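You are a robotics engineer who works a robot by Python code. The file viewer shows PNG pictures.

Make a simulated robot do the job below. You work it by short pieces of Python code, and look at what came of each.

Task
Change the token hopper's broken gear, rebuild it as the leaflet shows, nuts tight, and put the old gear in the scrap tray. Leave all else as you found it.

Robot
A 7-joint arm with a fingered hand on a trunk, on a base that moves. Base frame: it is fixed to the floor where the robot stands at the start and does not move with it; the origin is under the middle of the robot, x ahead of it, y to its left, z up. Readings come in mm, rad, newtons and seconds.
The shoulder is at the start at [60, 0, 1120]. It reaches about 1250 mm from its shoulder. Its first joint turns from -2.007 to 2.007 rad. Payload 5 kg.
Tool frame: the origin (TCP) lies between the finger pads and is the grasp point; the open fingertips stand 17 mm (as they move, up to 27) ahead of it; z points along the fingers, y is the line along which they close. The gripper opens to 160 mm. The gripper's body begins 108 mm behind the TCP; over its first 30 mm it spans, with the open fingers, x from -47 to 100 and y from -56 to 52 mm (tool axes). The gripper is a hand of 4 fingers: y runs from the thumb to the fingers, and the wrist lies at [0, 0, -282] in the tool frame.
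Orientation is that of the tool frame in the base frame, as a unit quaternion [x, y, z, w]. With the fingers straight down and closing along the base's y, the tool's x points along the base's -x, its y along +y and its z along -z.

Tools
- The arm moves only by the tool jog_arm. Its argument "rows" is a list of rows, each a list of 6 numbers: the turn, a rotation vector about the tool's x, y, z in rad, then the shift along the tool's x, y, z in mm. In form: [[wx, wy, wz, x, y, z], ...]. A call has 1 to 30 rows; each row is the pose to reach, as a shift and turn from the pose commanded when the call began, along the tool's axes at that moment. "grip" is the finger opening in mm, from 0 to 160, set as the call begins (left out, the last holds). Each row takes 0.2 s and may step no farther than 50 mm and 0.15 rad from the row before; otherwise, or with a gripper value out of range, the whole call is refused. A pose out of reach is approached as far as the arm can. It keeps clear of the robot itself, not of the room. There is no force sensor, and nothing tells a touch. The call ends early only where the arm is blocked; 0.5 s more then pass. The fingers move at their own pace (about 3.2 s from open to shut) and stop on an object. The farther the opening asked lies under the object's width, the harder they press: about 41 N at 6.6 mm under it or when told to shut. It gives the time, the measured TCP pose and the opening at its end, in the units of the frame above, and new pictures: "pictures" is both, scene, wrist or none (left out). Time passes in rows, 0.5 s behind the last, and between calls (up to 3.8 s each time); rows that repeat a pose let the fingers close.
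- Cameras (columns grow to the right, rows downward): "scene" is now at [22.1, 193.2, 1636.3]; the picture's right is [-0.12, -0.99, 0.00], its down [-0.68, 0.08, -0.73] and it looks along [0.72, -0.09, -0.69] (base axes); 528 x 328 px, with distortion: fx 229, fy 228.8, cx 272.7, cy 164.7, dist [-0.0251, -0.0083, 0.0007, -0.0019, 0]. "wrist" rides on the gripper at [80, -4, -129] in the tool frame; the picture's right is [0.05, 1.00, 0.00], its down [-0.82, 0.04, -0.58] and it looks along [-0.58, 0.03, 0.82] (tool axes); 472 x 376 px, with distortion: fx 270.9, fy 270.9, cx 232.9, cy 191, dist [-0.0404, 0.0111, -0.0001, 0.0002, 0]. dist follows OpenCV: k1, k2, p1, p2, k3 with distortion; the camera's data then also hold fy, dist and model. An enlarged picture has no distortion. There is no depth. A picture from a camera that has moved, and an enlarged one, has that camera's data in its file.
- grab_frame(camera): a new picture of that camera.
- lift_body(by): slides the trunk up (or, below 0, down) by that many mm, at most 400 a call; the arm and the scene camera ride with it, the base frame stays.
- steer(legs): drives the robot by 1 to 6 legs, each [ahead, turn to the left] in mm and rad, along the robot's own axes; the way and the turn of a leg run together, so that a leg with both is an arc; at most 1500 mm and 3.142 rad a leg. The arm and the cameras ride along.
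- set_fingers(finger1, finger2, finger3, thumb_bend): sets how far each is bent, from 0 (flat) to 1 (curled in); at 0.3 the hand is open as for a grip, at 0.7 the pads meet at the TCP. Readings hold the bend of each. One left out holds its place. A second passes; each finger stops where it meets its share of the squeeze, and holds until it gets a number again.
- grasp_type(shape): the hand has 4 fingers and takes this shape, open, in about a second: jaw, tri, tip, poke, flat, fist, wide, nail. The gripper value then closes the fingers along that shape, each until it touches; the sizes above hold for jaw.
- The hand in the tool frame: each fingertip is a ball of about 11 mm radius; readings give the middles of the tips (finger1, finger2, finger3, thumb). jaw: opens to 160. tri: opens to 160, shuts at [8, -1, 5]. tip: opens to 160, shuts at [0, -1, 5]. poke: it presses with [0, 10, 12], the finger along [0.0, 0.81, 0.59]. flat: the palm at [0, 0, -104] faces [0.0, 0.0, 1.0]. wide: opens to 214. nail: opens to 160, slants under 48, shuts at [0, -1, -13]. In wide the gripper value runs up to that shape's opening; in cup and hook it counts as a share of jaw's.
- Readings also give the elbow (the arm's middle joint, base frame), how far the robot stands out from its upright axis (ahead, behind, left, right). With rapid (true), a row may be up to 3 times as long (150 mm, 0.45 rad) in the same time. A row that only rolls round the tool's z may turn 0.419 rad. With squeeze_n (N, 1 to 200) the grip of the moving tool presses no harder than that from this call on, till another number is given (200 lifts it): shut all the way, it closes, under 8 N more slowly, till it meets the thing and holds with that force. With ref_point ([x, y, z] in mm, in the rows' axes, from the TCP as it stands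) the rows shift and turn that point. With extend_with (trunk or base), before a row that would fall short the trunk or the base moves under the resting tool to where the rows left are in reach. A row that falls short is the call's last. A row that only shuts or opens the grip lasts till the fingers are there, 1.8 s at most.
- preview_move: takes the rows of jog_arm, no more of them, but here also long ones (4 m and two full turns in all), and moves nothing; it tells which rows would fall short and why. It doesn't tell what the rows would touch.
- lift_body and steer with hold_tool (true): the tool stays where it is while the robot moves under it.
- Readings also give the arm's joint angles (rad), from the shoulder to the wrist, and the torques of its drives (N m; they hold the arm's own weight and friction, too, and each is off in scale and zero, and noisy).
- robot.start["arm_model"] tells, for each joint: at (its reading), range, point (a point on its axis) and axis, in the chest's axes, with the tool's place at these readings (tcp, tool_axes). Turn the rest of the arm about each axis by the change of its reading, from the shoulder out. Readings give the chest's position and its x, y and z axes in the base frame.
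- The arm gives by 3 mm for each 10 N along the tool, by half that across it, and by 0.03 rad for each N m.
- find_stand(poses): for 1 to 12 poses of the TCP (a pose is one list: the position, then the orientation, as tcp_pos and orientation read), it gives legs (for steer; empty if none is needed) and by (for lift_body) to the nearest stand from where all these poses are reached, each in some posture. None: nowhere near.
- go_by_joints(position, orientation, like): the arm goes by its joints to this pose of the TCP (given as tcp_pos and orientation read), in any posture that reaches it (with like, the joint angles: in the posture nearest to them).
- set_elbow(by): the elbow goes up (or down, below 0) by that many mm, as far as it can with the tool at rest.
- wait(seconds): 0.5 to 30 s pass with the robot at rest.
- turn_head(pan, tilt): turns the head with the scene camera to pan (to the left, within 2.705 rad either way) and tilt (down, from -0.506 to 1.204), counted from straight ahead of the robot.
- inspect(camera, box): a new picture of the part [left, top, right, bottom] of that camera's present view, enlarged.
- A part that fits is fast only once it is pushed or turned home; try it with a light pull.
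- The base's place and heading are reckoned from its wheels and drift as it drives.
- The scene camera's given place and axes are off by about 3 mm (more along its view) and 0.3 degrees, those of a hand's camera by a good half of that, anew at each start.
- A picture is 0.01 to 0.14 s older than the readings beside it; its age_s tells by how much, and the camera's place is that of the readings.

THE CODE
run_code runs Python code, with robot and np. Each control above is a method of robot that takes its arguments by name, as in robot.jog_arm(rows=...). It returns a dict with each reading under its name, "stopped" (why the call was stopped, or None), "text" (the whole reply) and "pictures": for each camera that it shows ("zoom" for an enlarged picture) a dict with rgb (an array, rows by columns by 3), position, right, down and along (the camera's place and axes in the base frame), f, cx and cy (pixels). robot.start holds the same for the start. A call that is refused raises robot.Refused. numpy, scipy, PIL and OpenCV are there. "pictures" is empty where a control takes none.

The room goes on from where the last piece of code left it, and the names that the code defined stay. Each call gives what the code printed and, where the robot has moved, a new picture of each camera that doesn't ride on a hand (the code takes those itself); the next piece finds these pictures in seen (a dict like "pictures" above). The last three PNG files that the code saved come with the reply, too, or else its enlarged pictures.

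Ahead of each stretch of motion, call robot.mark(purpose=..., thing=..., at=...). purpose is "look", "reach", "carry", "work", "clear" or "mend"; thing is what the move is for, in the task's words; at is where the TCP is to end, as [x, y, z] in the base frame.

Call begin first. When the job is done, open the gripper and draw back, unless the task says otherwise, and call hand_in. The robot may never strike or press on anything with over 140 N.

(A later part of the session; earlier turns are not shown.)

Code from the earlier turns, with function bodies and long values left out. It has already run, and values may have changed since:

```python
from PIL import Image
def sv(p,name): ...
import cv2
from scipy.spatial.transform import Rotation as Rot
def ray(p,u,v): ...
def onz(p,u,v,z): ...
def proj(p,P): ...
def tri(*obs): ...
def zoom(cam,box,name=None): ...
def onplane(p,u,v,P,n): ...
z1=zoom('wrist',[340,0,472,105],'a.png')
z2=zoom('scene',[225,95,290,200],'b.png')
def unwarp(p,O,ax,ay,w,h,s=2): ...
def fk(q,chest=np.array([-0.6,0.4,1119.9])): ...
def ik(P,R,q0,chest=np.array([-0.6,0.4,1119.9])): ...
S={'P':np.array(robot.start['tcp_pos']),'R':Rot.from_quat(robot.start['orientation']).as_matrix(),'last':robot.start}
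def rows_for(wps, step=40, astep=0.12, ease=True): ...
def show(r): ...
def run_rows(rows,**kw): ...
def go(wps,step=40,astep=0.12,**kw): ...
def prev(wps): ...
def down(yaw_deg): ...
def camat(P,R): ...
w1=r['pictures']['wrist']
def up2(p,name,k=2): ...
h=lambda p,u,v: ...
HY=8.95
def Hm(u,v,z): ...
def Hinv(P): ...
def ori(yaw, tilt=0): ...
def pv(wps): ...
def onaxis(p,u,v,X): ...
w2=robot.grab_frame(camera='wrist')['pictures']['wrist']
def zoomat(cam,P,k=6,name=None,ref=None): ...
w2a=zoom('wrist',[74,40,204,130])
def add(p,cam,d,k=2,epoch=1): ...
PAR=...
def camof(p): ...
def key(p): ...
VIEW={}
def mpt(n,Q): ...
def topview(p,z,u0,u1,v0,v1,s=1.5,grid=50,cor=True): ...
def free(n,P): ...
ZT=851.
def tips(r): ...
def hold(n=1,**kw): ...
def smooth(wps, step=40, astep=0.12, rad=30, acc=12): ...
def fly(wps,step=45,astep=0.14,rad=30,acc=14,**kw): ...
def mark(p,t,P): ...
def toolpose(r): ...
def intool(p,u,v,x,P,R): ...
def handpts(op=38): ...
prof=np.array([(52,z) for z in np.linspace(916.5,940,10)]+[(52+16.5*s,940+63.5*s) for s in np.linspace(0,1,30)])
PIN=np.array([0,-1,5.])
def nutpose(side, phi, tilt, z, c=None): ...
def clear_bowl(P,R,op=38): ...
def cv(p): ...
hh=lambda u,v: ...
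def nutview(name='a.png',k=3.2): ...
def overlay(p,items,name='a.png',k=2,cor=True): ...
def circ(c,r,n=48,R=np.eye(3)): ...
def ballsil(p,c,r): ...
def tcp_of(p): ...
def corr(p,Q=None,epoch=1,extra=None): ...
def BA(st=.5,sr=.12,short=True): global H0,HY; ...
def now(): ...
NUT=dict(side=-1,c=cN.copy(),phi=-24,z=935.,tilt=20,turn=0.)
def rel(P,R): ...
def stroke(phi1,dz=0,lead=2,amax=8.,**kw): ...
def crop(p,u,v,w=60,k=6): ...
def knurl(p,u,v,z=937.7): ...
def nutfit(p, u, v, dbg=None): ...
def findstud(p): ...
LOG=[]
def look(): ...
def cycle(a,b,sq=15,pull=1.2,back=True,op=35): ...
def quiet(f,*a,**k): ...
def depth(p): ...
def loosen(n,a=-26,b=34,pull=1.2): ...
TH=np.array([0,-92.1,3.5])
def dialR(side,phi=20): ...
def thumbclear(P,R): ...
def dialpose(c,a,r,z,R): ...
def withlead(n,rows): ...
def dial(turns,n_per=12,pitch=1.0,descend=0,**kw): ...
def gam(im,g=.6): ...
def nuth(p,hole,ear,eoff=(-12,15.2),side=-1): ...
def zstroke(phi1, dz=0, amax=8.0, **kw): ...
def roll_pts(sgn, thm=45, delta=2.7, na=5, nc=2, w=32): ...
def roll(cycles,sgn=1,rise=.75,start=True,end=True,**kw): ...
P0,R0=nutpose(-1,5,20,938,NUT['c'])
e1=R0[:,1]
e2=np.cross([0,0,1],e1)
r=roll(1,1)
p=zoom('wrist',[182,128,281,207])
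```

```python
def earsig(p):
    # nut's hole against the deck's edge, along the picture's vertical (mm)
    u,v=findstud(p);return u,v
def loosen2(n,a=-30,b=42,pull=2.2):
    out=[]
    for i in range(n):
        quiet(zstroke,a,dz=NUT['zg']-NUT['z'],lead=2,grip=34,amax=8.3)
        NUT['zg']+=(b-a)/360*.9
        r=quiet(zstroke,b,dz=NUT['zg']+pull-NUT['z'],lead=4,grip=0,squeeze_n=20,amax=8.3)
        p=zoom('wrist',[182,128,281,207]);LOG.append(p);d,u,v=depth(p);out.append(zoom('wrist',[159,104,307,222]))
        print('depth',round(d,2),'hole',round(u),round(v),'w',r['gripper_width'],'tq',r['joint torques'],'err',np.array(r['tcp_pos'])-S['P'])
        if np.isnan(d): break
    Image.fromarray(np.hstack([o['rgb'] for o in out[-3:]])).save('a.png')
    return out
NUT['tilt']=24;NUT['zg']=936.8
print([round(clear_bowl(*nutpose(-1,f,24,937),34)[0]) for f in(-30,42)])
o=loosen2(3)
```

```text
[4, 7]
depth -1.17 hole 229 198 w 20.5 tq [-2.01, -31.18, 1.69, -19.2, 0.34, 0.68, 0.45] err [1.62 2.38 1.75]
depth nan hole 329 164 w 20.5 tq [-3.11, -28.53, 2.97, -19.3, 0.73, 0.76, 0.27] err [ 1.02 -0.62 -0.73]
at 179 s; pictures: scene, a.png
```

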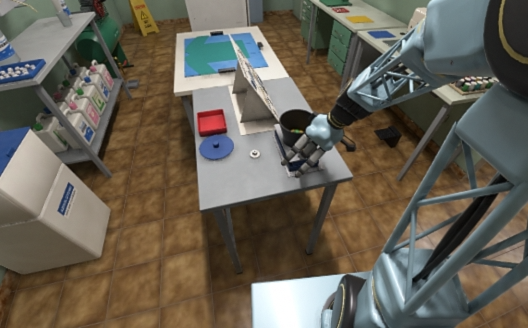

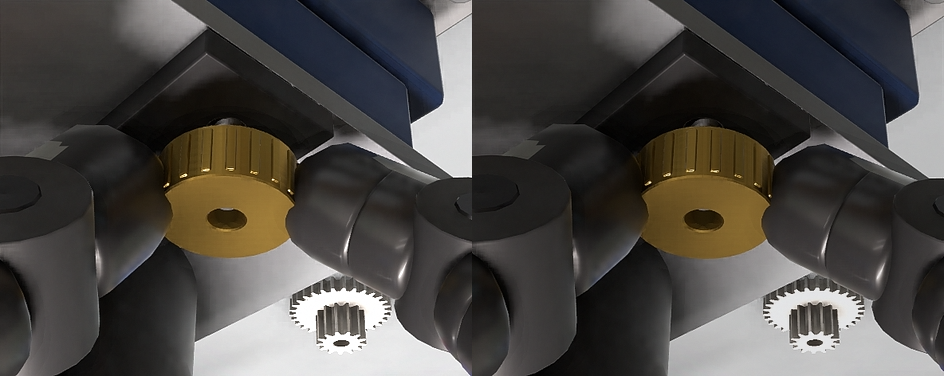

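```python
def match(ref,img,c,w,h,sr=28):
    g=lambda p:cv2.cvtColor(p['rgb'],cv2.COLOR_RGB2GRAY).astype('float32')
    T=g(ref)[c[1]-h:c[1]+h+1,c[0]-w:c[0]+w+1];G=np.pad(g(img),60,mode='edge');W=G[c[1]+60-h-sr:c[1]+60+h+sr+1,c[0]+60-w-sr:c[0]+60+w+sr+1]
    m=cv2.matchTemplate(W,T,cv2.TM_CCOEFF_NORMED);j,i=np.unravel_index(m[1:-1,1:-1].argmax(),(m.shape[0]-2,m.shape[1]-2));i+=1;j+=1
    sp=lambda a,b,c_:0.5*(a-c_)/(a-2*b+c_)
    return np.array([i-sr+sp(*m[j,i-1:i+2]),j-sr+sp(*m[j-1:j+2,i])]),m[j,i]
REF=o[-1]
def rise(p):
    a,qa=match(REF,p,(209,44),22,20);b,qb=match(REF,p,(229,219),28,18);return round((b[1]-a[1])/4.4,2),round(float(qa),2),round(float(qb),2)
print(rise(o[0]))
def loosen2(n,a=-30,b=42,pull=2.2):
    out=[];last=rise(HIST[-1])[0]
    for i in range(n):
        quiet(zstroke,a,dz=NUT['zg']-NUT['z'],lead=2,grip=34,amax=8.3)
        NUT['zg']+=(b-a)/360*.9
        r=quiet(zstroke,b,dz=NUT['zg']+pull-NUT['z'],lead=4,grip=0,squeeze_n=20,amax=8.3)
        p=zoom('wrist',[159,104,307,222]);HIST.append(p);d=rise(p)
        print('rise',d,'w',r['gripper_width'],'tq',r['joint torques'],'err',np.array(r['tcp_pos'])-S['P'])
        if not -0.3<d[0]-last<0.7: break
        last=d[0]
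    Image.fromarray(np.hstack([o['rgb'] for o in HIST[-3:]])).save('a.png')
HIST=list(o)
loosen2(5)
```

```text
(np.float64(-0.07), 0.98, 0.98)
rise (np.float64(-0.12), 0.99, 0.96) w 18.8 tq [-2.98, -29.24, 2.52, -21.84, 0.78, 0.14, 0.46] err [ 1.22  0.18 -0.51]
rise (np.float64(3.3), 0.99, 0.94) w 21.5 tq [-2.66, -25.8, 0.52, -15.68, 0.27, -0.02, 0.25] err [0.82 0.98 0.81]
at 194 s; pictures: scene, a.png
```

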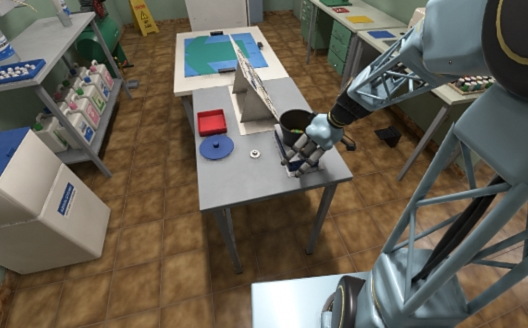

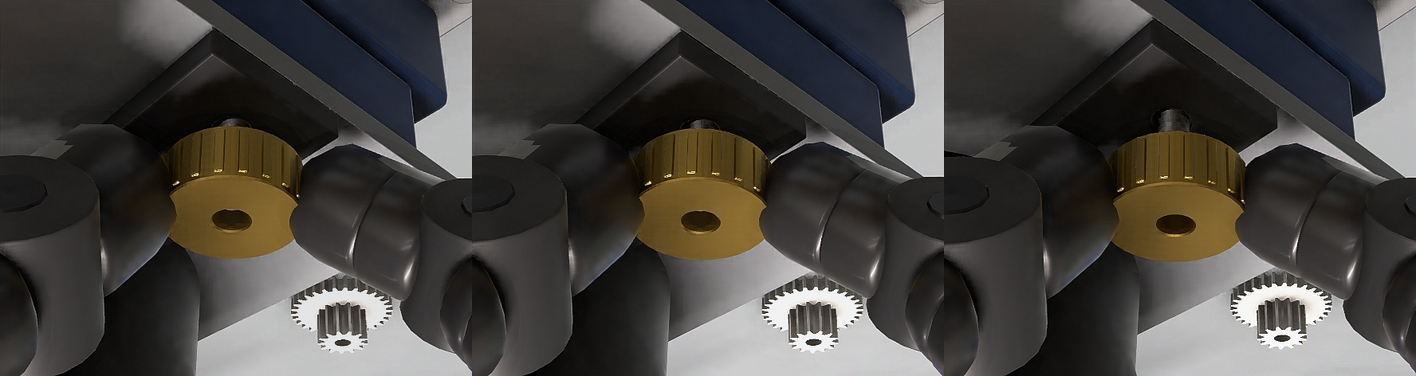

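```python
NA=(-45,325)
def pinpose(P,R): return np.array(P)-R@PIN,R
RA=ori(HY+10,24)
Pd,_=pinpose(Hm(*NA,868.5),RA);mark('carry','near nut',Pd)
rows=[rel(S['P']+[0,0,d],S['R']) for d in(3,8,14)]
P_,R_=S['P'].copy(),S['R'].copy()
r=fly([(S['P']+[0,0,36],S['R']),pinpose(Hm(-115,90,985),ori(HY+25,24)),pinpose(Hm(*NA,915),RA),(Pd,RA)],rad=18,acc=7,pictures='wrist');print(tips(r),r['joint torques'])
w23=nutview('a.png');s23=zoomat('scene',Hm(*NA,870),k=6,name='b.png')
```

```text
t 197.9 stop None tcp [431.6, 356.1, 874.0] err [11.38  2.15  0.93] rerr [ 0.   -0.   -0.03] w 21.4 q [-0.276, 0.337, 0.459, 2.159, -0.845, 0.4, -0.452]
(array([ 0. , 19.5,  5.7]), array([  0.7, -22. ,   3.4]), array([ 0.35, -1.25,  4.55])) [-1.7, -38.03, 3.2, -16.35, -0.3, -0.53, 0.43]
at 198 s; pictures: scene, a.png, b.png
```

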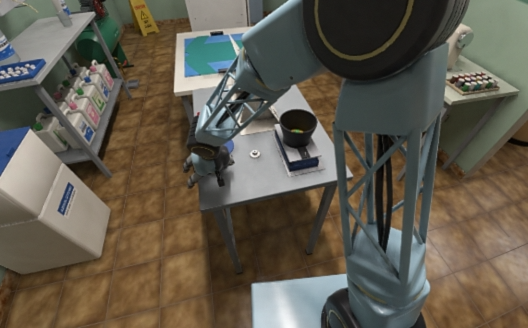

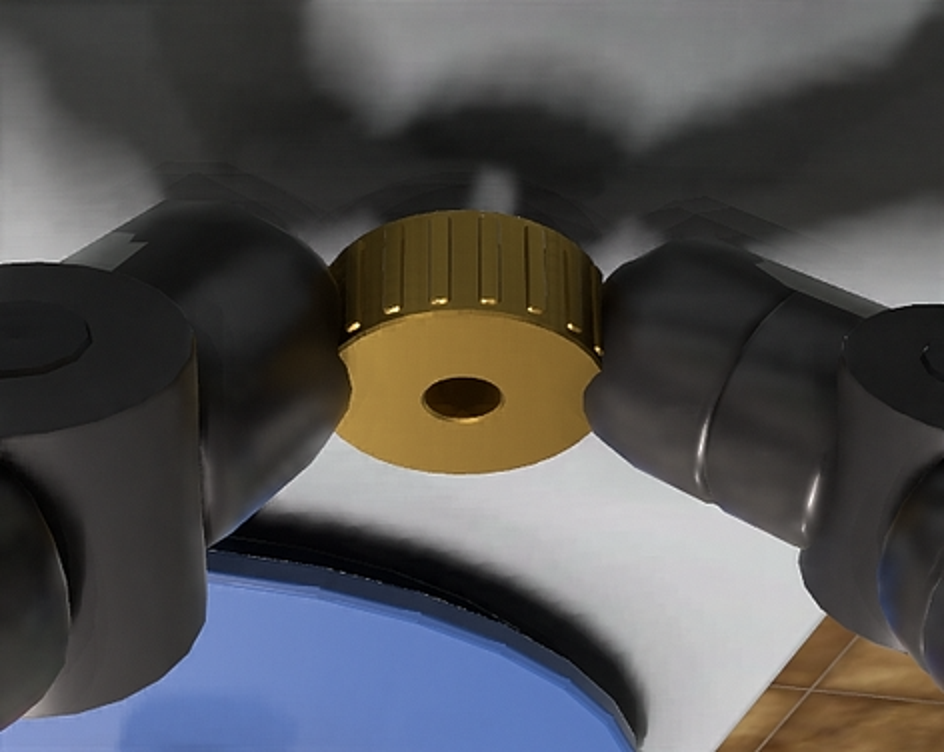

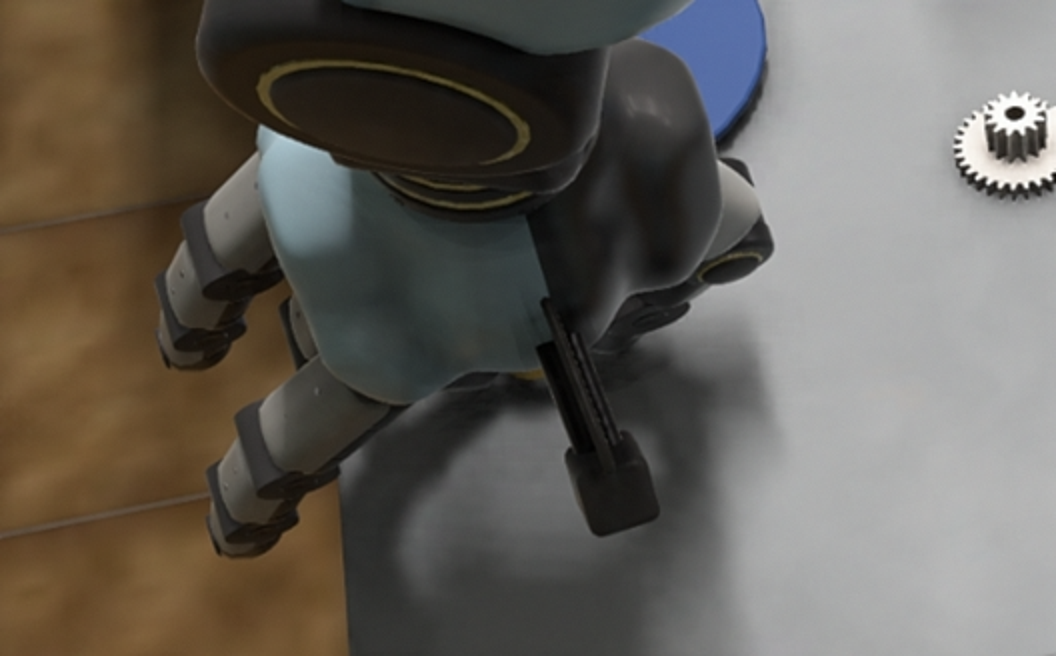

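```python
P,R=now();print(P-S['P'],Rot.from_matrix(R@S['R'].T).as_rotvec())
r=go([(S['P']+[0,0,-2.5],S['R'])],step=1.5);print(r['joint torques'])
mark('clear','near nut',S['P']+[0,0,40])
r=hold(2,grip=38);print(tips(r))
w24=nutview('a.png');print(tcp_of(w24)[0]-S['P'])
```

```text
[10.91  1.07  1.13] [ 0.   -0.   -0.03]
t 198.7 stop None tcp [432.6, 356.3, 871.0] err [12.38  2.35  0.43] rerr [ 0.   -0.   -0.03] w 21.4 q [-0.281, 0.34, 0.454, 2.159, -0.852, 0.396, -0.443]
[-1.41, -38.05, 3.25, -17.63, -0.46, -0.39, 0.33]
t 200.6 stop None tcp [432.4, 356.3, 871.3] err [12.18  2.35  0.73] rerr [ 0.   -0.   -0.03] w 39.3 q [-0.281, 0.34, 0.454, 2.159, -0.852, 0.396, -0.445]
(array([-0.2, 30.1,  5.7]), array([  0.4, -32.3,   3.8]), array([ 0.1 , -1.1 ,  4.75]))
[10.43  0.46 -0.14]
at 201 s; pictures: scene, a.png
```

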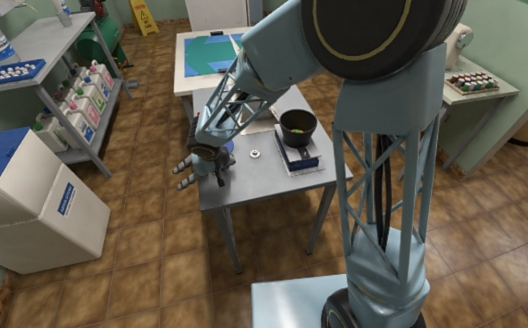

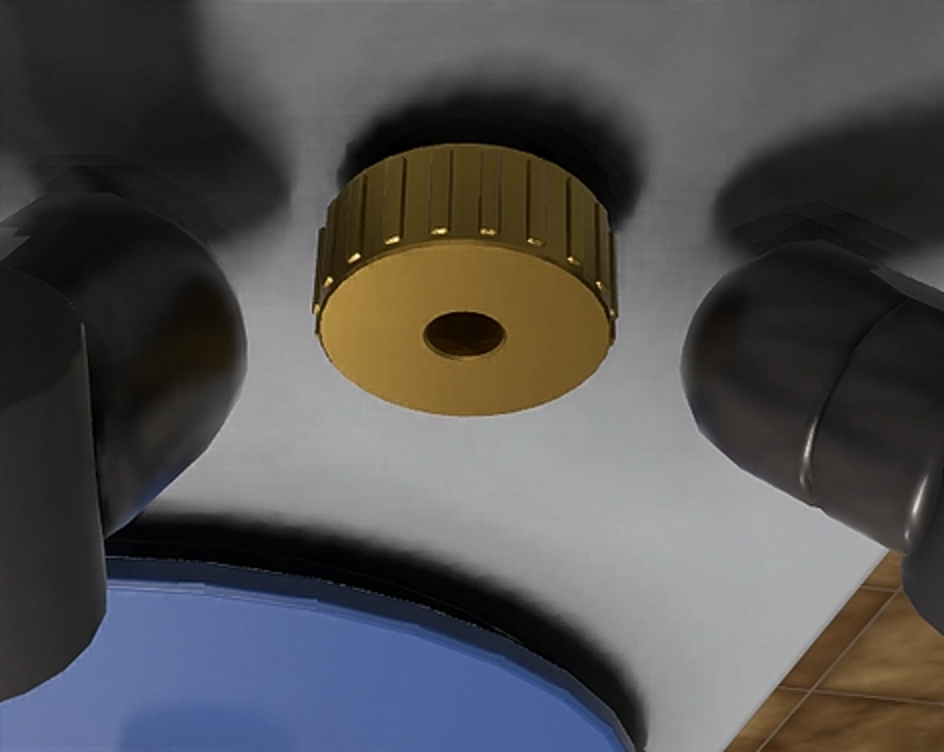

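```python
def sync():
    P,R=now();P2,R2=toolpose(S['last']);S['P']=(P+P2)/2;S['R']=Rot.from_matrix([R,R2]).mean().as_matrix()
sync()
NAP=onz(corr(w24),*hh(464,335),ZT+16);print('nut A',Hinv(NAP))
q=cv(w2a);zd=PAR['zd']
def H(p,u,v,z): return Hinv(onz(p,*hh(u,v),z))
b=onz(q,*hh(333,465),zd);print('rib foot',Hinv(b),Hinv(onz(q,*hh(336,494),zd)));zr=onaxis(q,*hh(362,477),b)[2];print('rib top',zr)
print([H(q,*a,zr) for a in[(362,477),(364,510),(547,482),(547,513)]])
q0_=corr(z1,epoch=0,extra=VIEW[key(z1)])
print('rib tri',Hinv(tri((q,*hh(364,510)),(q0_,322,149))[0]),Hinv(tri((q,*hh(547,513)),(q0_,447,133))[0]))
X,e=tri((q,*hh(224,393)),(q0_,266,88));print('sensor top',Hinv(X),e);zs_=X[2]
print([H(q,*a,zs_) for a in[(216,222),(224,393),(376,403),(373,240)]],[H(q,*a,zs_-2) for a in[(416,246),(417,401)]])
print('sensor bottom',onaxis(q,*hh(175,378),X))
# leaflet corners
w1c=corr(w1,epoch=0);w2c=cv(w2)
for n,a,b_ in[('low near',(315,85),(283,272)),('top near',(753,144),(672,353))]:
    X,e=tri((w1c,*hh(*a)),(w2c,*hh(*b_)),*([(corr(z2,epoch=0),222,187)] if n=='top near' else [(q0_,320,291)]));print(n,Hinv(X),e)
```

```text
nut A [-39.55 322.96 867.  ]
rib foot [ 79.26 -57.48 916.15] [ 83.89 -57.13 916.15]
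rib top 926.9326304625508
[array([ 79.47, -57.55, 926.93]), array([ 84.66, -57.36, 926.93]), array([ 79.05, -24.52, 926.93]), array([ 84.28, -24.46, 926.93])]
rib tri [ 83.93 -59.5  931.6 ] [ 83.3  -28.33 933.82]
sensor top [ 66.42 -84.25 940.88] [0.09, 0.09]
[array([ 43.66, -84.12, 940.88]), array([ 66.51, -84.25, 940.88]), array([ 66.45, -61.43, 940.88]), array([ 43.38, -61.32, 940.88])] [array([ 43.51, -53.64, 938.88]), array([ 65.95, -53.84, 938.88])]
sensor bottom [599.2  -32.06 922.84]
low near [147.2    7.29 850.35] [0.5, 0.34, 0.4]
top near [ 147.52  156.68 1115.65] [0.9, 3.02, 3.81]
at 201 s; pictures: none, as the robot has not moved
```

```python
def handpts2(op):
    if op<100: return handpts(op)
    ch=[([(0,-92,3.5),(0,-88,-18),(0,-70,-57),(0,-40,-108)],[12,15.5,18,17]),([(0,91,6),(0,86,-20),(0,70,-58),(0,34,-109)],[11,13.5,15,15])]
    for x in(30,-30): ch.append(([(x,123,-12),(x,106,-32),(x,79,-64),(x,34,-109)],[12,14,15,15]))
    Ps=[];Rs=[]
    for c,rr in ch:
        c=np.array(c,float)
        for i in range(3):
            for s in np.linspace(0,1,7): Ps.append(c[i]+(c[i+1]-c[i])*s);Rs.append(rr[i]+(rr[i+1]-rr[i])*s)
    a,b=handpts(38);return np.vstack([Ps,a[84:]]),np.r_[Rs,b[84:]]
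def boxd(W,lo,hi): return np.linalg.norm(np.maximum(0,np.maximum(np.array(lo)-W,W-np.array(hi))),axis=1)
def clearances(P,R,op):
    Ps,Rs=handpts2(op);ex_=np.array([(0,0,-z) for z in(150,190,230,282,330)]+[(60,-4,-160)]);Ps=np.vstack([Ps,ex_]);Rs=np.r_[Rs,[55,45,50,60,55,15]]
    W=np.array([Hinv(P+R@x) for x in Ps]);rho=np.hypot(W[:,0],W[:,1])
    d=np.hypot(rho[:,None]-prof[:,0],W[:,2:3]-prof[:,1]).min(1);d=np.where((rho<np.interp(W[:,2],prof[:,1],prof[:,0]))&(W[:,2]<1003.5),-d,d)-Rs
    t=np.array([149.4,265.3])/304.5;rel_=W[:,1:]-[7.3,850.4];s=np.clip(rel_@t,0,304.5)
    dl=np.hypot(np.linalg.norm(rel_-np.outer(s,t),axis=1),np.maximum(0,147-W[:,0]))-Rs
    return dict(bowl=round(d.min()),leaf=round(dl.min()),rib=round((boxd(W,(79,-57.5,916),(84.6,-24.4,927))-Rs).min()),sens=round((boxd(W,(43,-85,851),(67,-53.5,941))-Rs).min()),deck=round((boxd(W,(-105,-60,851),(105,60,916.2))-Rs).min()))
cF=mpt('sF',PAR)
def rollR(side,phi=-30,tilt=22): return ori(HY+(0 if side<0 else -180)+phi,tilt)
def thpose(side,c,ang,rho,z,R):
    a=np.radians(HY+(180 if side<0 else 0)+ang);return np.array([c[0]+rho*np.cos(a),c[1]+rho*np.sin(a),z])-R@TH
for phi,tilt in[(-30,22),(-20,22),(-30,28)]:
    R=rollR(1,phi,tilt);print(phi,tilt)
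    for ang,rho in[(-20,22.5),(-20,29),(50,29),(90,22.5),(125,22.5),(125,29)]: print('  ',ang,rho,clearances(thpose(1,cF,ang,rho,934,R),R,160))
for f in(16,22,28): print(f,clearances(*nutpose(1,f,20,938,cF),34))
ch=np.array(S['last']['chest position']);qq=np.array([0.3,0.5,0.4,1.6,0,1.2,1.6]);R=rollR(1)
print(ik(thpose(1,cF,50,22,934,R),R,qq,ch),ik(*nutpose(1,22,20,938,cF),qq,ch))
```

```text
-30 22
   -20 22.5 {'bowl': 43, 'leaf': 52, 'rib': 22, 'sens': 49, 'deck': 8}
   -20 29 {'bowl': 49, 'leaf': 50, 'rib': 27, 'sens': 53, 'deck': 11}
   50 29 {'bowl': 35, 'leaf': 34, 'rib': 41, 'sens': 42, 'deck': 7}
   90 22.5 {'bowl': 16, 'leaf': 49, 'rib': 33, 'sens': 47, 'deck': 6}
   125 22.5 {'bowl': 5, 'leaf': 62, 'rib': 29, 'sens': 47, 'deck': 6}
   125 29 {'bowl': 0, 'leaf': 63, 'rib': 33, 'sens': 51, 'deck': 6}
-20 22
   -20 22.5 {'bowl': 47, 'leaf': 52, 'rib': 22, 'sens': 51, 'deck': 8}
   -20 29 {'bowl': 53, 'leaf': 50, 'rib': 27, 'sens': 55, 'deck': 11}
   50 29 {'bowl': 40, 'leaf': 34, 'rib': 41, 'sens': 51, 'deck': 7}
   90 22.5 {'bowl': 22, 'leaf': 49, 'rib': 34, 'sens': 51, 'deck': 6}
   125 22.5 {'bowl': 10, 'leaf': 61, 'rib': 29, 'sens': 50, 'deck': 6}
   125 29 {'bowl': 6, 'leaf': 62, 'rib': 34, 'sens': 51, 'deck': 6}
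-30 28
   -20 22.5 {'bowl': 48, 'leaf': 52, 'rib': 22, 'sens': 50, 'deck': 8}
   -20 29 {'bowl': 54, 'leaf': 50, 'rib': 27, 'sens': 54, 'deck': 11}
   50 29 {'bowl': 41, 'leaf': 34, 'rib': 41, 'sens': 42, 'deck': 7}
   90 22.5 {'bowl': 23, 'leaf': 49, 'rib': 33, 'sens': 47, 'deck': 6}
   125 22.5 {'bowl': 11, 'leaf': 62, 'rib': 27, 'sens': 46, 'deck': 6}
   125 29 {'bowl': 7, 'leaf': 62, 'rib': 32, 'sens': 49, 'deck': 6}
16 {'bowl': 24, 'leaf': 32, 'rib': 7, 'sens': 30, 'deck': 10}
22 {'bowl': 20, 'leaf': 27, 'rib': 9, 'sens': 34, 'deck': 10}
28 {'bowl': 16, 'leaf': 23, 'rib': 12, 'sens': 37, 'deck': 10}
(array([ 0.23,  0.67,  0.26,  1.38, -0.03,  1.47,  1.95]), np.float64(0.012403913757912454)) (array([ 0.09,  0.7 ,  0.37,  1.33, -0.34,  1.49,  1.35]), np.float64(0.014724656582238791))
at 201 s; pictures: none, as the robot has not moved
```

```python
def pathcheck(rows,op):
    out={}
    for l in rows:
        l=np.array(l);c=clearances(S['P']+S['R']@l[3:],S['R']@Rot.from_rotvec(l[:3]).as_matrix(),op)
        for k_,v in c.items(): out[k_]=min(out.get(k_,1e9),v)
    return out
RF=rollR(1,-20,24);Ph=thpose(1,cF,-10,33,958,RF)
wps=[(S['P']+[0,0,60],S['R']),(Hm(-70,200,1040),ori(HY-15,8)),(Hm(-30,20,1075),ori(HY-100,0)),(Hm(85,-90,1050),ori(HY-185,14)),(Ph+[0,0,30],RF),(Ph,RF)]
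rows=smooth(wps,step=50,astep=.2,rad=40,acc=14);print(len(rows),pathcheck(rows,160))
print(robot.preview_move(rows=rows)['text'])
```

```text
24 {'bowl': 29, 'leaf': 56, 'rib': 42, 'sens': 65, 'deck': 34}
would fall short: row 20, 21, 22, 23, 24 (row 20: the arm would meet the robot's body; short by 8.0 mm and 2.164 rad; another posture of the arm reaches the last pose; with extend_with the robot looks for a place from which the rows are in reach)
fingertips at the last pose, as now bent (base frame): [[639.0, -163.0, 965.0], [621.0, -64.0, 957.0], [585.0, -153.0, 988.0], [633.0, -4.0, 959.0]]
at 201 s; pictures: scene
```

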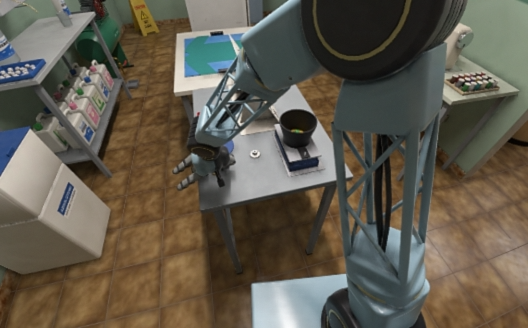

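```python
def unwrap(rows):
    prev_=np.zeros(3);out=[]
    for l in rows:
        rv=np.array(l[:3]);n=np.linalg.norm(rv)
        if n>1:
            alt=rv*(1-2*np.pi/n)
            if np.linalg.norm(alt-prev_)<np.linalg.norm(rv-prev_): rv=alt
        prev_=rv;out.append([float(x) for x in rv]+list(l[3:]))
    return out
_smooth=smooth
def smooth(*a,**k): return unwrap(_smooth(*a,**k))
rows=smooth(wps,step=50,astep=.2,rad=40,acc=14);print(np.array(rows)[16:,:3])
print(robot.preview_move(rows=rows)['text'])
```

```text
[[ 0.73  0.16  2.56]
 [ 0.83  0.11  2.73]
 [ 0.93  0.06  2.91]
 [ 1.04  0.01  3.07]
 [ 1.2  -0.02  3.22]
 [ 1.39 -0.01  3.29]
 [ 1.48 -0.    3.32]
 [ 1.48 -0.    3.32]]
every row is in reach
fingertips at the last pose, as now bent (base frame): [[639.0, -163.0, 965.0], [621.0, -64.0, 957.0], [585.0, -153.0, 988.0], [633.0, -4.0, 959.0]]
at 201 s; pictures: scene
```

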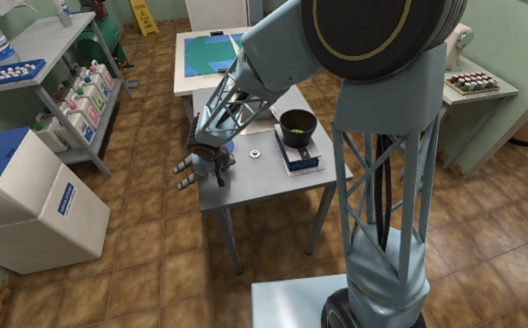

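```python
mark('reach','far nut',Ph)
r=run_rows(rows,grip=160,squeeze_n=40,rapid=True,pictures='both');T0=np.array(r['joint torques']);print(T0)
w25=r['pictures']['wrist'];up2(w25,'a.png');w25a=zoomat('wrist',cF,k=3,name='b.png');print(tcp_of(w25a)[0]-S['P'])
s25=zoomat('scene',Hm(-20,60,900),k=3.3,name='c.png')
```

```text
t 205.8 stop None tcp [629.4, -35.6, 962.6] err [1.1  0.22 1.4 ] rerr [-0.  0.  0.] w 159.9 q [0.07, 0.761, 0.009, 1.148, 0.04, 1.649, 1.682]
[ -1.44 -64.47  -0.09 -20.5   -0.38   0.46   0.36]
[0.38 1.72 0.37]
at 206 s; pictures: scene, a.png, b.png, c.png
```

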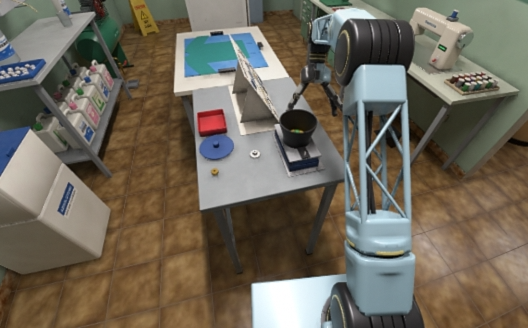

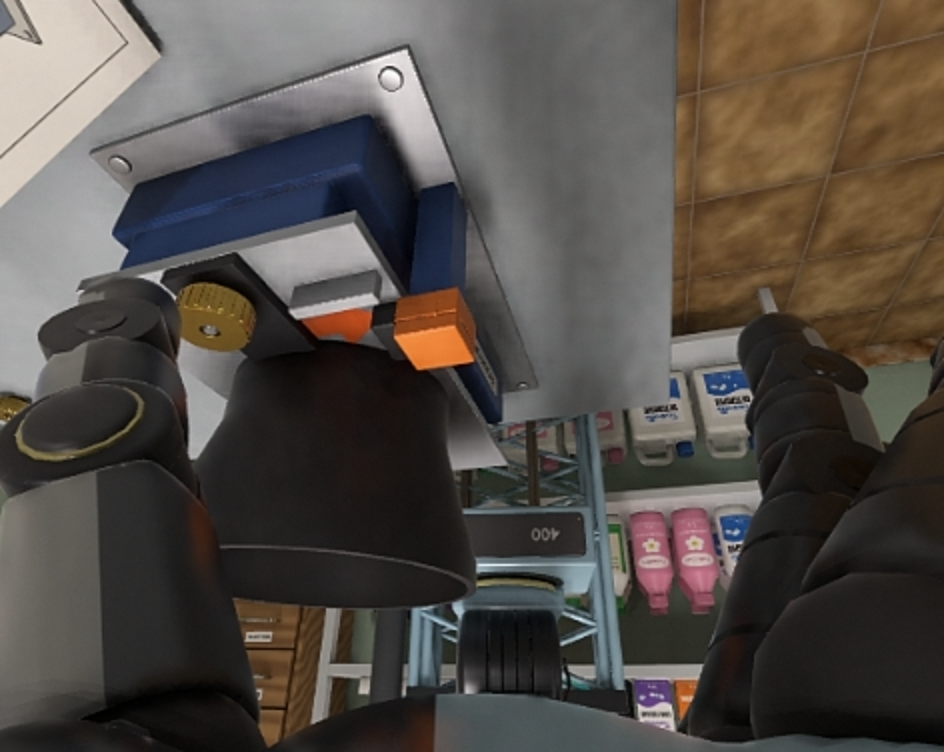

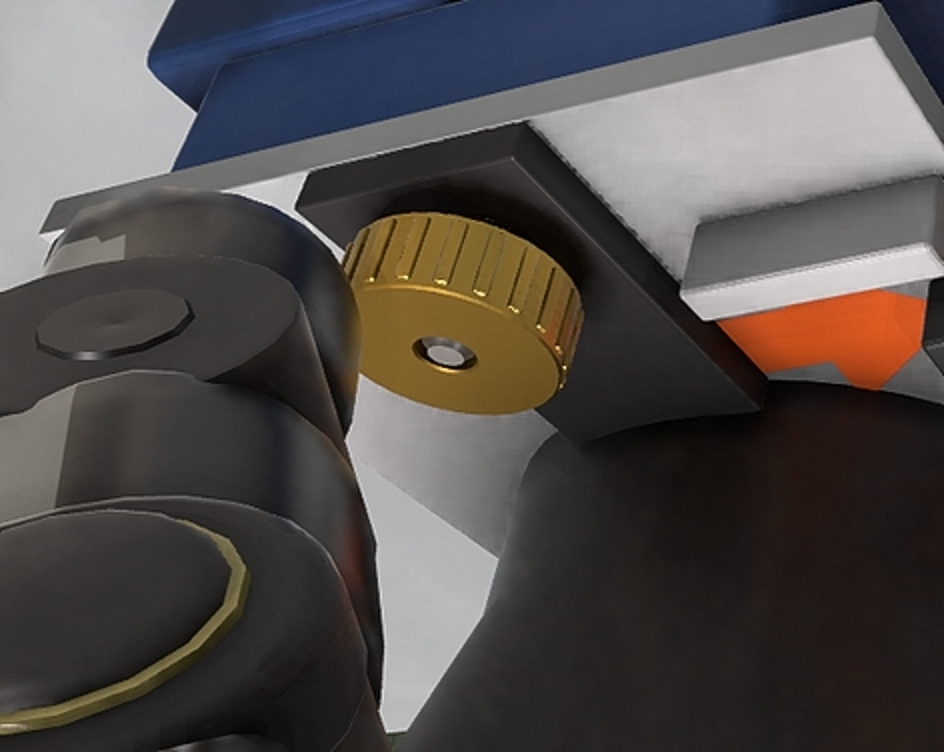

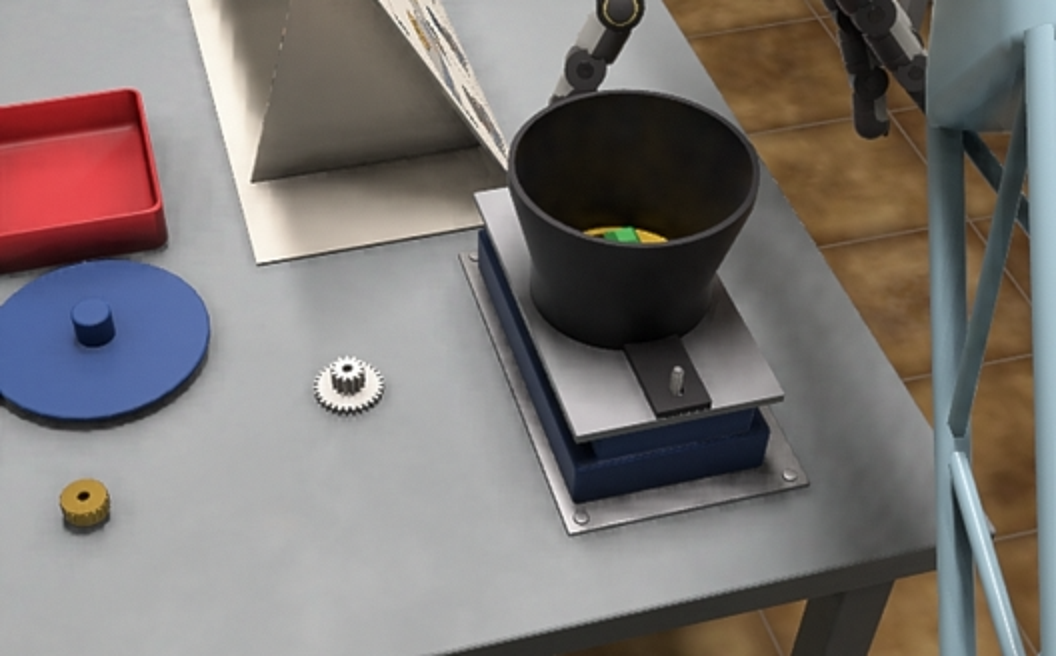

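```python
w25b=zoom('wrist',[180,130,260,194]);up2(w25b,'a.png')
w25c=robot.grab_frame(camera='wrist')['pictures']['wrist']
add(w25c,'w',dict(bFR=(409,47),oFR=(391,78),bFL=(89,152),oFL=(120,164),bNR=(538,387),oNR=(521,385)))
add(w25a,'w',dict(sF=(446,354),dFR=(873,37),dFL=(40,235)))
BA(st=.7)
cF=mpt('sF',PAR);cN=mpt('sN',PAR);print(cF,cN)
```

```text
x=520.55±0.42, y=41.64±0.49, yaw=9.46±0.13, zb=853.60±0.79, bl=122.06±0.37, bw=72.65±0.22, ol=114.40±0.35, ow=63.22±0.21, zo=855.13±0.77, dl=105.35±0.33, dw=59.72±0.19, zd=916.00±0.67, du=-0.28±0.11, dv=0.29±0.13, da=-0.18±0.06, su=92.48±0.33, zs=938.09±0.67, ku=-0.24±0.31, kv=-0.14±0.31, zk=1029.26±0.70, wtx=-0.03±0.56, wrx=-0.08±0.10, wty=1.37±0.50, wry=0.02±0.10, wtz=2.10±0.85, wrz=-0.06±0.09, stx=-1.38±1.86, srx=0.37±0.12, sty=-4.45±1.88, sry=-0.07±0.12, stz=-6.27±2.74, srz=-0.42±0.12, ex=0.55±0.89, ey=-1.20±1.24, ea=0.06±0.10, bv=-6.97±0.18, gear.x=513.99±0.81, gear.y=204.05±0.79, gear.z=869.79±1.08, lfoot.x=633.70±1.75, lfoot.y=259.19±1.03, lfoot.z=851.84±1.91
rms 0.46 [('bNL', [0.0, 1.6]), ('oNR', [1.5, 0.5])] hand [-1.86  0.18 -1.64 -0.12]
[[-0.13 -0.09  0.03 -0.04  0.03  0.03]
 [-0.03 -0.73 -0.25  0.   -0.02 -0.03]
 [ 0.57  0.85  0.48 -0.   -0.    0.  ]
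 [-0.41 -1.34  0.36 -0.09  0.15 -0.04]]
[611.78  56.83 938.09] [429.33  26.44 938.09]
at 206 s; pictures: a.png
```

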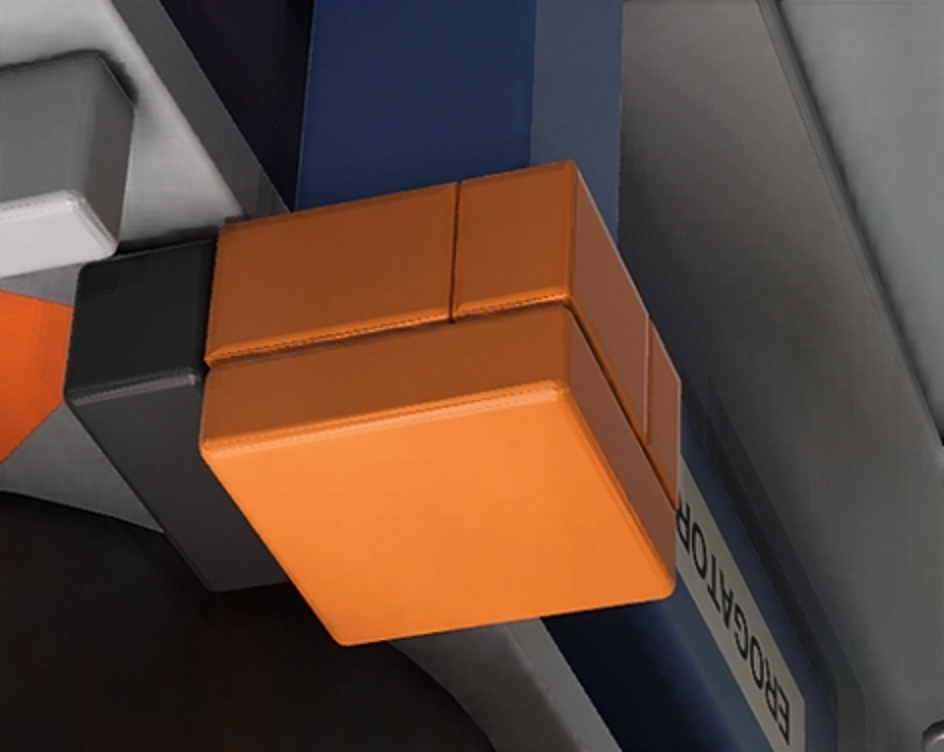

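```python
RO=dict(side=1,c=cF.copy(),R=RF,z=933.5)
def rp(ang,rho,z=None): return rel(thpose(RO['side'],RO['c'],ang,rho,RO['z'] if z is None else z,RO['R']),RO['R'])
def arcrows(a,b,rho,n=6,dz=0.,out=28):
    rows=[rp(a,(out+rho)/2-2),rp(a,rho)]
    for k in range(1,n+1): rows.append(rp(a+(b-a)*k/n,rho,RO['z']+dz*k/n))
    RO['z']+=dz
    return rows+[rp(b,out-1)]
def backrows(b,a,n=4,rho=30): return [rp(b+(a-b)*k/n,rho+(0 if k==n else 1)) for k in range(1,n+1)]
mark('work','far nut',thpose(1,cF,120,27,934,RF))
rows=[rp(-10,32,950),rp(-10,31,940),rp(-10,30)]+arcrows(-10,120,15,n=8,dz=.4)
r=run_rows(rows);print(np.array(r['joint torques'])-T0)
def rollview(name='a.png'):
    z=zoomat('wrist',np.r_[RO['c'][:2],934],k=5);Image.fromarray(gam(z['rgb'],.75)).resize((944,752),Image.BICUBIC).save(name);return z
w26=rollview()
```

```text
t 209.1 stop None tcp [578.9, -12.0, 939.9] err [-0.1  1.1  2.8] rerr [ 0.01 -0.    0.01] w 159.9 q [0.063, 0.663, 0.033, 1.375, 0.045, 1.515, 1.698]
[ 1.52  6.59 -1.46  1.92 -0.91 -0.66  0.26]
at 209 s; pictures: scene, a.png
```

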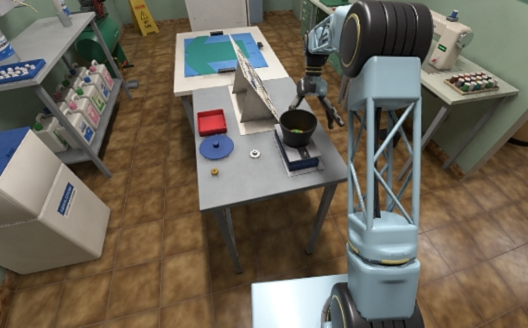

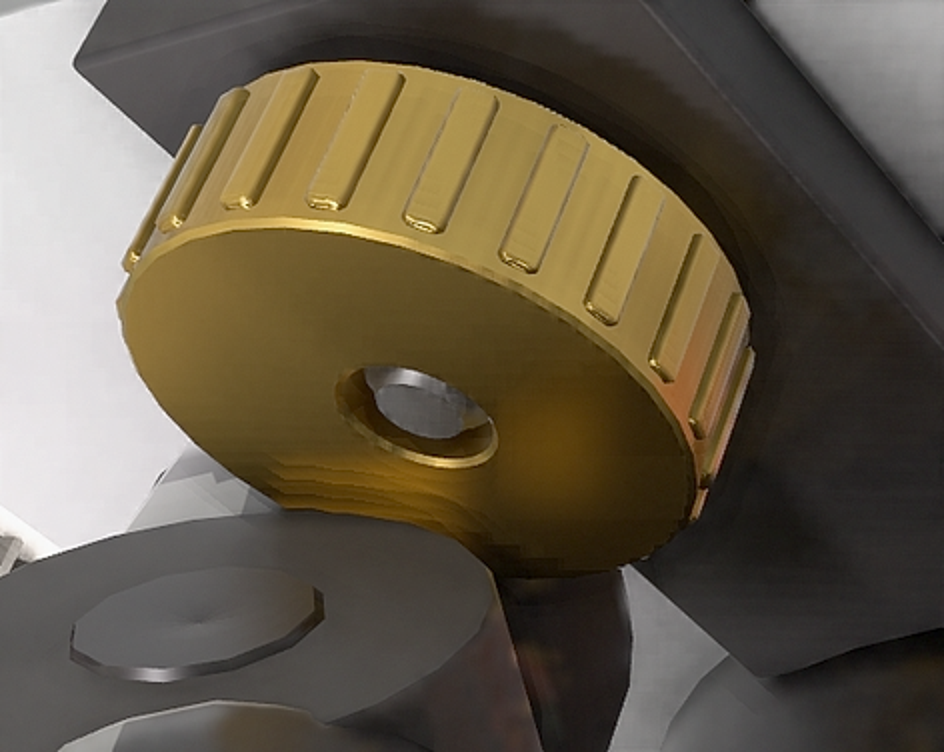

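```python
RO['z']+=0.8
rows=backrows(120,-10)+arcrows(-10,108,17,dz=.55)+backrows(108,-10)+arcrows(-10,108,17,dz=.55)
r=run_rows(rows);print(np.array(r['joint torques'])-T0)
w27=rollview()
```

```text
t 214.8 stop None tcp [584.2, -8.2, 941.0] err [0.49 1.79 2.  ] rerr [ 0.   -0.    0.01] w 159.7 q [0.056, 0.672, 0.033, 1.358, 0.045, 1.524, 1.71]
[ 2.56  5.28 -2.55  2.8  -0.66  0.05  0.31]
at 215 s; pictures: scene, a.png
```

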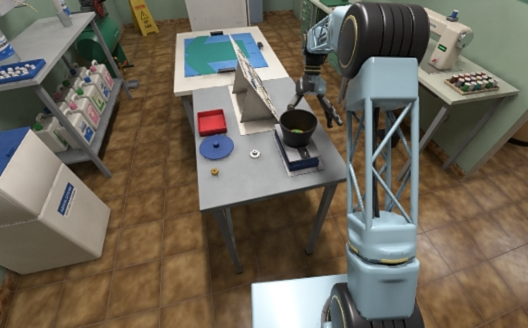

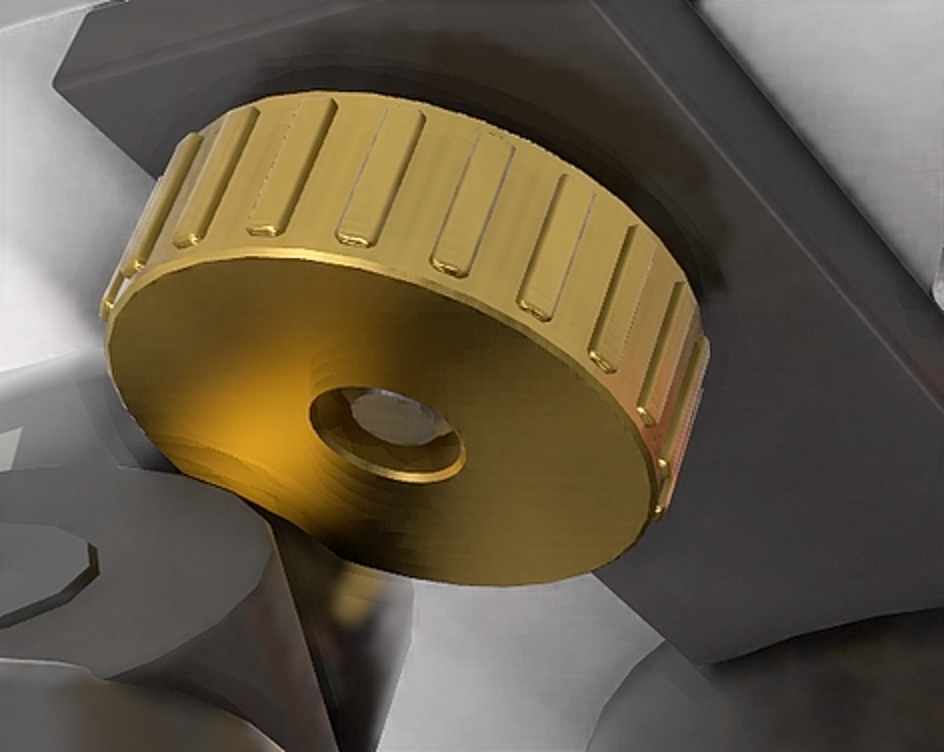

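```python
RO['z']-=0.5
rows=backrows(108,-10)+arcrows(-10,115,14.5,n=8,dz=.6)+backrows(115,-10)+arcrows(-10,115,14.5,n=8,dz=.6)
r=run_rows(rows);print(np.array(r['joint torques'])-T0)
w28=rollview()
```

```text
t 221.3 stop None tcp [580.7, -9.8, 942.7] err [-0.18  1.88  3.  ] rerr [ 0.01 -0.01  0.01] w 159.6 q [0.059, 0.665, 0.033, 1.365, 0.045, 1.524, 1.705]
[ 1.69  7.54 -2.74  1.21 -0.95 -0.3   0.06]
at 221 s; pictures: scene, a.png
```

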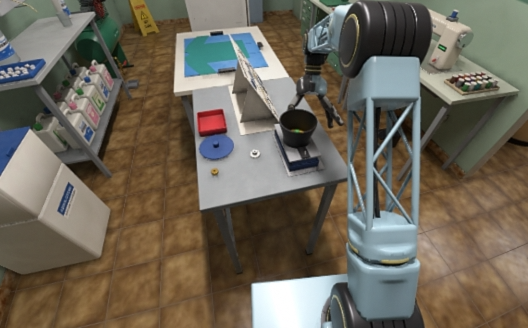

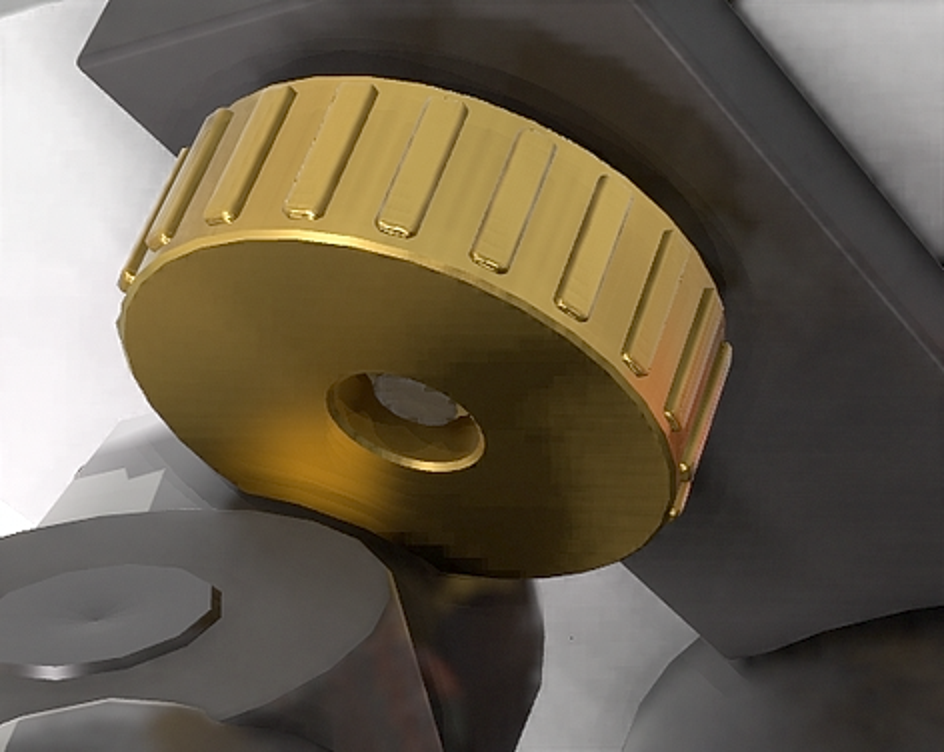

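```python
def arcrows(a,b,rho,n=7,dz=0.,out=33):
    rows=[rp(a,24),rp(a,rho)]
    for k in range(1,n+1): rows.append(rp(a+(b-a)*k/n,rho,RO['z']+dz*k/n))
    RO['z']+=dz
    return rows+[rp(b,26),rp(b,out,RO['z']+4)]
def backrows(b,a,n=4):
    return [rp(b+(a-b)*k/n,[36,37,36,33][k-1],RO['z']+[8,9,6,0][k-1]) for k in range(1,n+1)]
print(clearances(thpose(1,cF,110,33,940,RF),RF,160),clearances(thpose(1,cF,50,37,945,RF),RF,160))
RO['z']-=0.7
rows=[rp(112,33,RO['z']+4)]+backrows(110,-12)+arcrows(-12,110,15.5,dz=.6)
r=run_rows(rows);print(np.array(r['joint torques'])-T0)
w29=rollview()
```

```text
{'bowl': 11, 'leaf': 55, 'rib': 43, 'sens': 46, 'deck': 12} {'bowl': 45, 'leaf': 30, 'rib': 52, 'sens': 47, 'deck': 19}
t 225.1 stop None tcp [581.5, -5.2, 944.7] err [1.57 0.01 1.1 ] rerr [-0.   -0.    0.01] w 159.9 q [0.056, 0.663, 0.04, 1.365, 0.038, 1.527, 1.721]
[-1.04  5.14  0.19 -0.01  0.14  0.22  0.09]
at 225 s; pictures: scene, a.png
```

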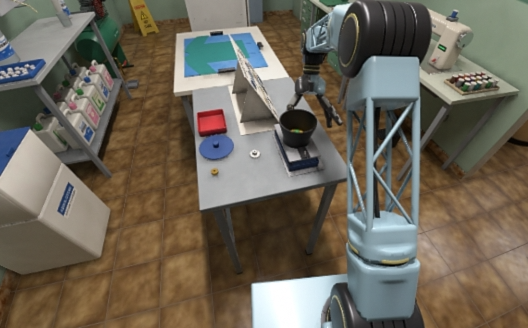

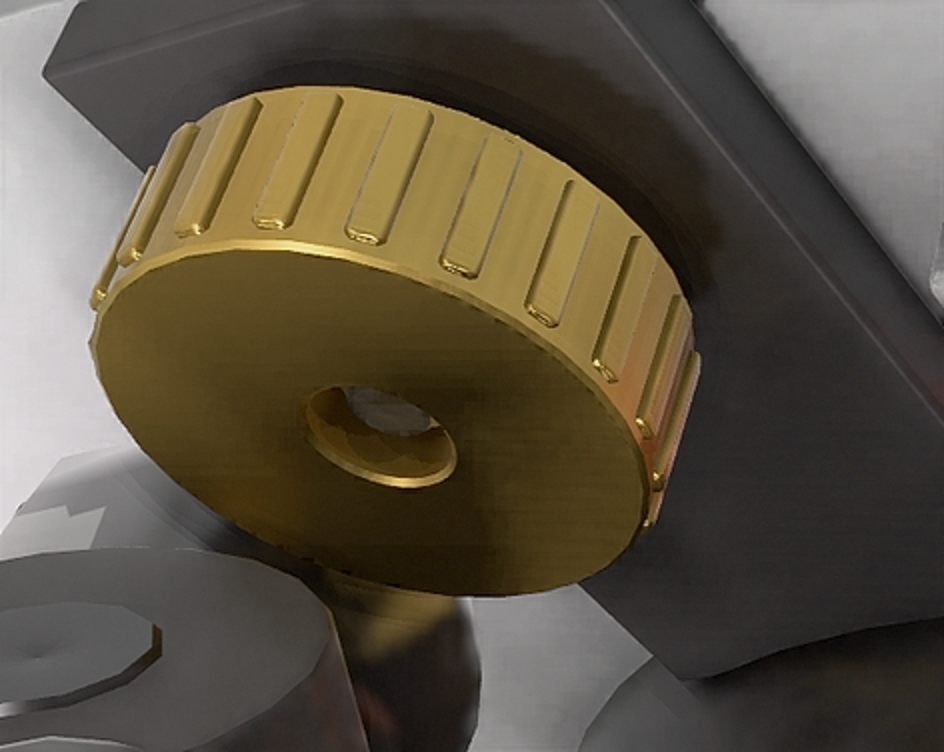

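```python
for i in range(2):
    rows=backrows(110,-15)+arcrows(-15,112,15,dz=.4)+backrows(112,-15)+arcrows(-15,112,15,dz=.4)
    r=run_rows(rows);w30=rollview('ab'[i]+'.png');print(np.array(r['joint torques'])-T0)
```

```text
t 231.6 stop None tcp [578.9, -6.3, 944.9] err [-0.03 -0.5   0.5 ] rerr [-0.   -0.    0.01] w 159.9 q [0.056, 0.66, 0.038, 1.372, 0.04, 1.525, 1.719]
[ 0.08  5.53  0.77  0.8   0.02  0.14 -0.02]
t 238.1 stop None tcp [579.1, -6.3, 945.3] err [ 0.17 -0.5   0.1 ] rerr [-0.   -0.    0.01] w 159.7 q [0.054, 0.658, 0.037, 1.37, 0.04, 1.527, 1.719]
[-1.37  4.33 -0.04  1.35  0.04  0.06  0.01]
at 238 s; pictures: scene, a.png, b.png
```

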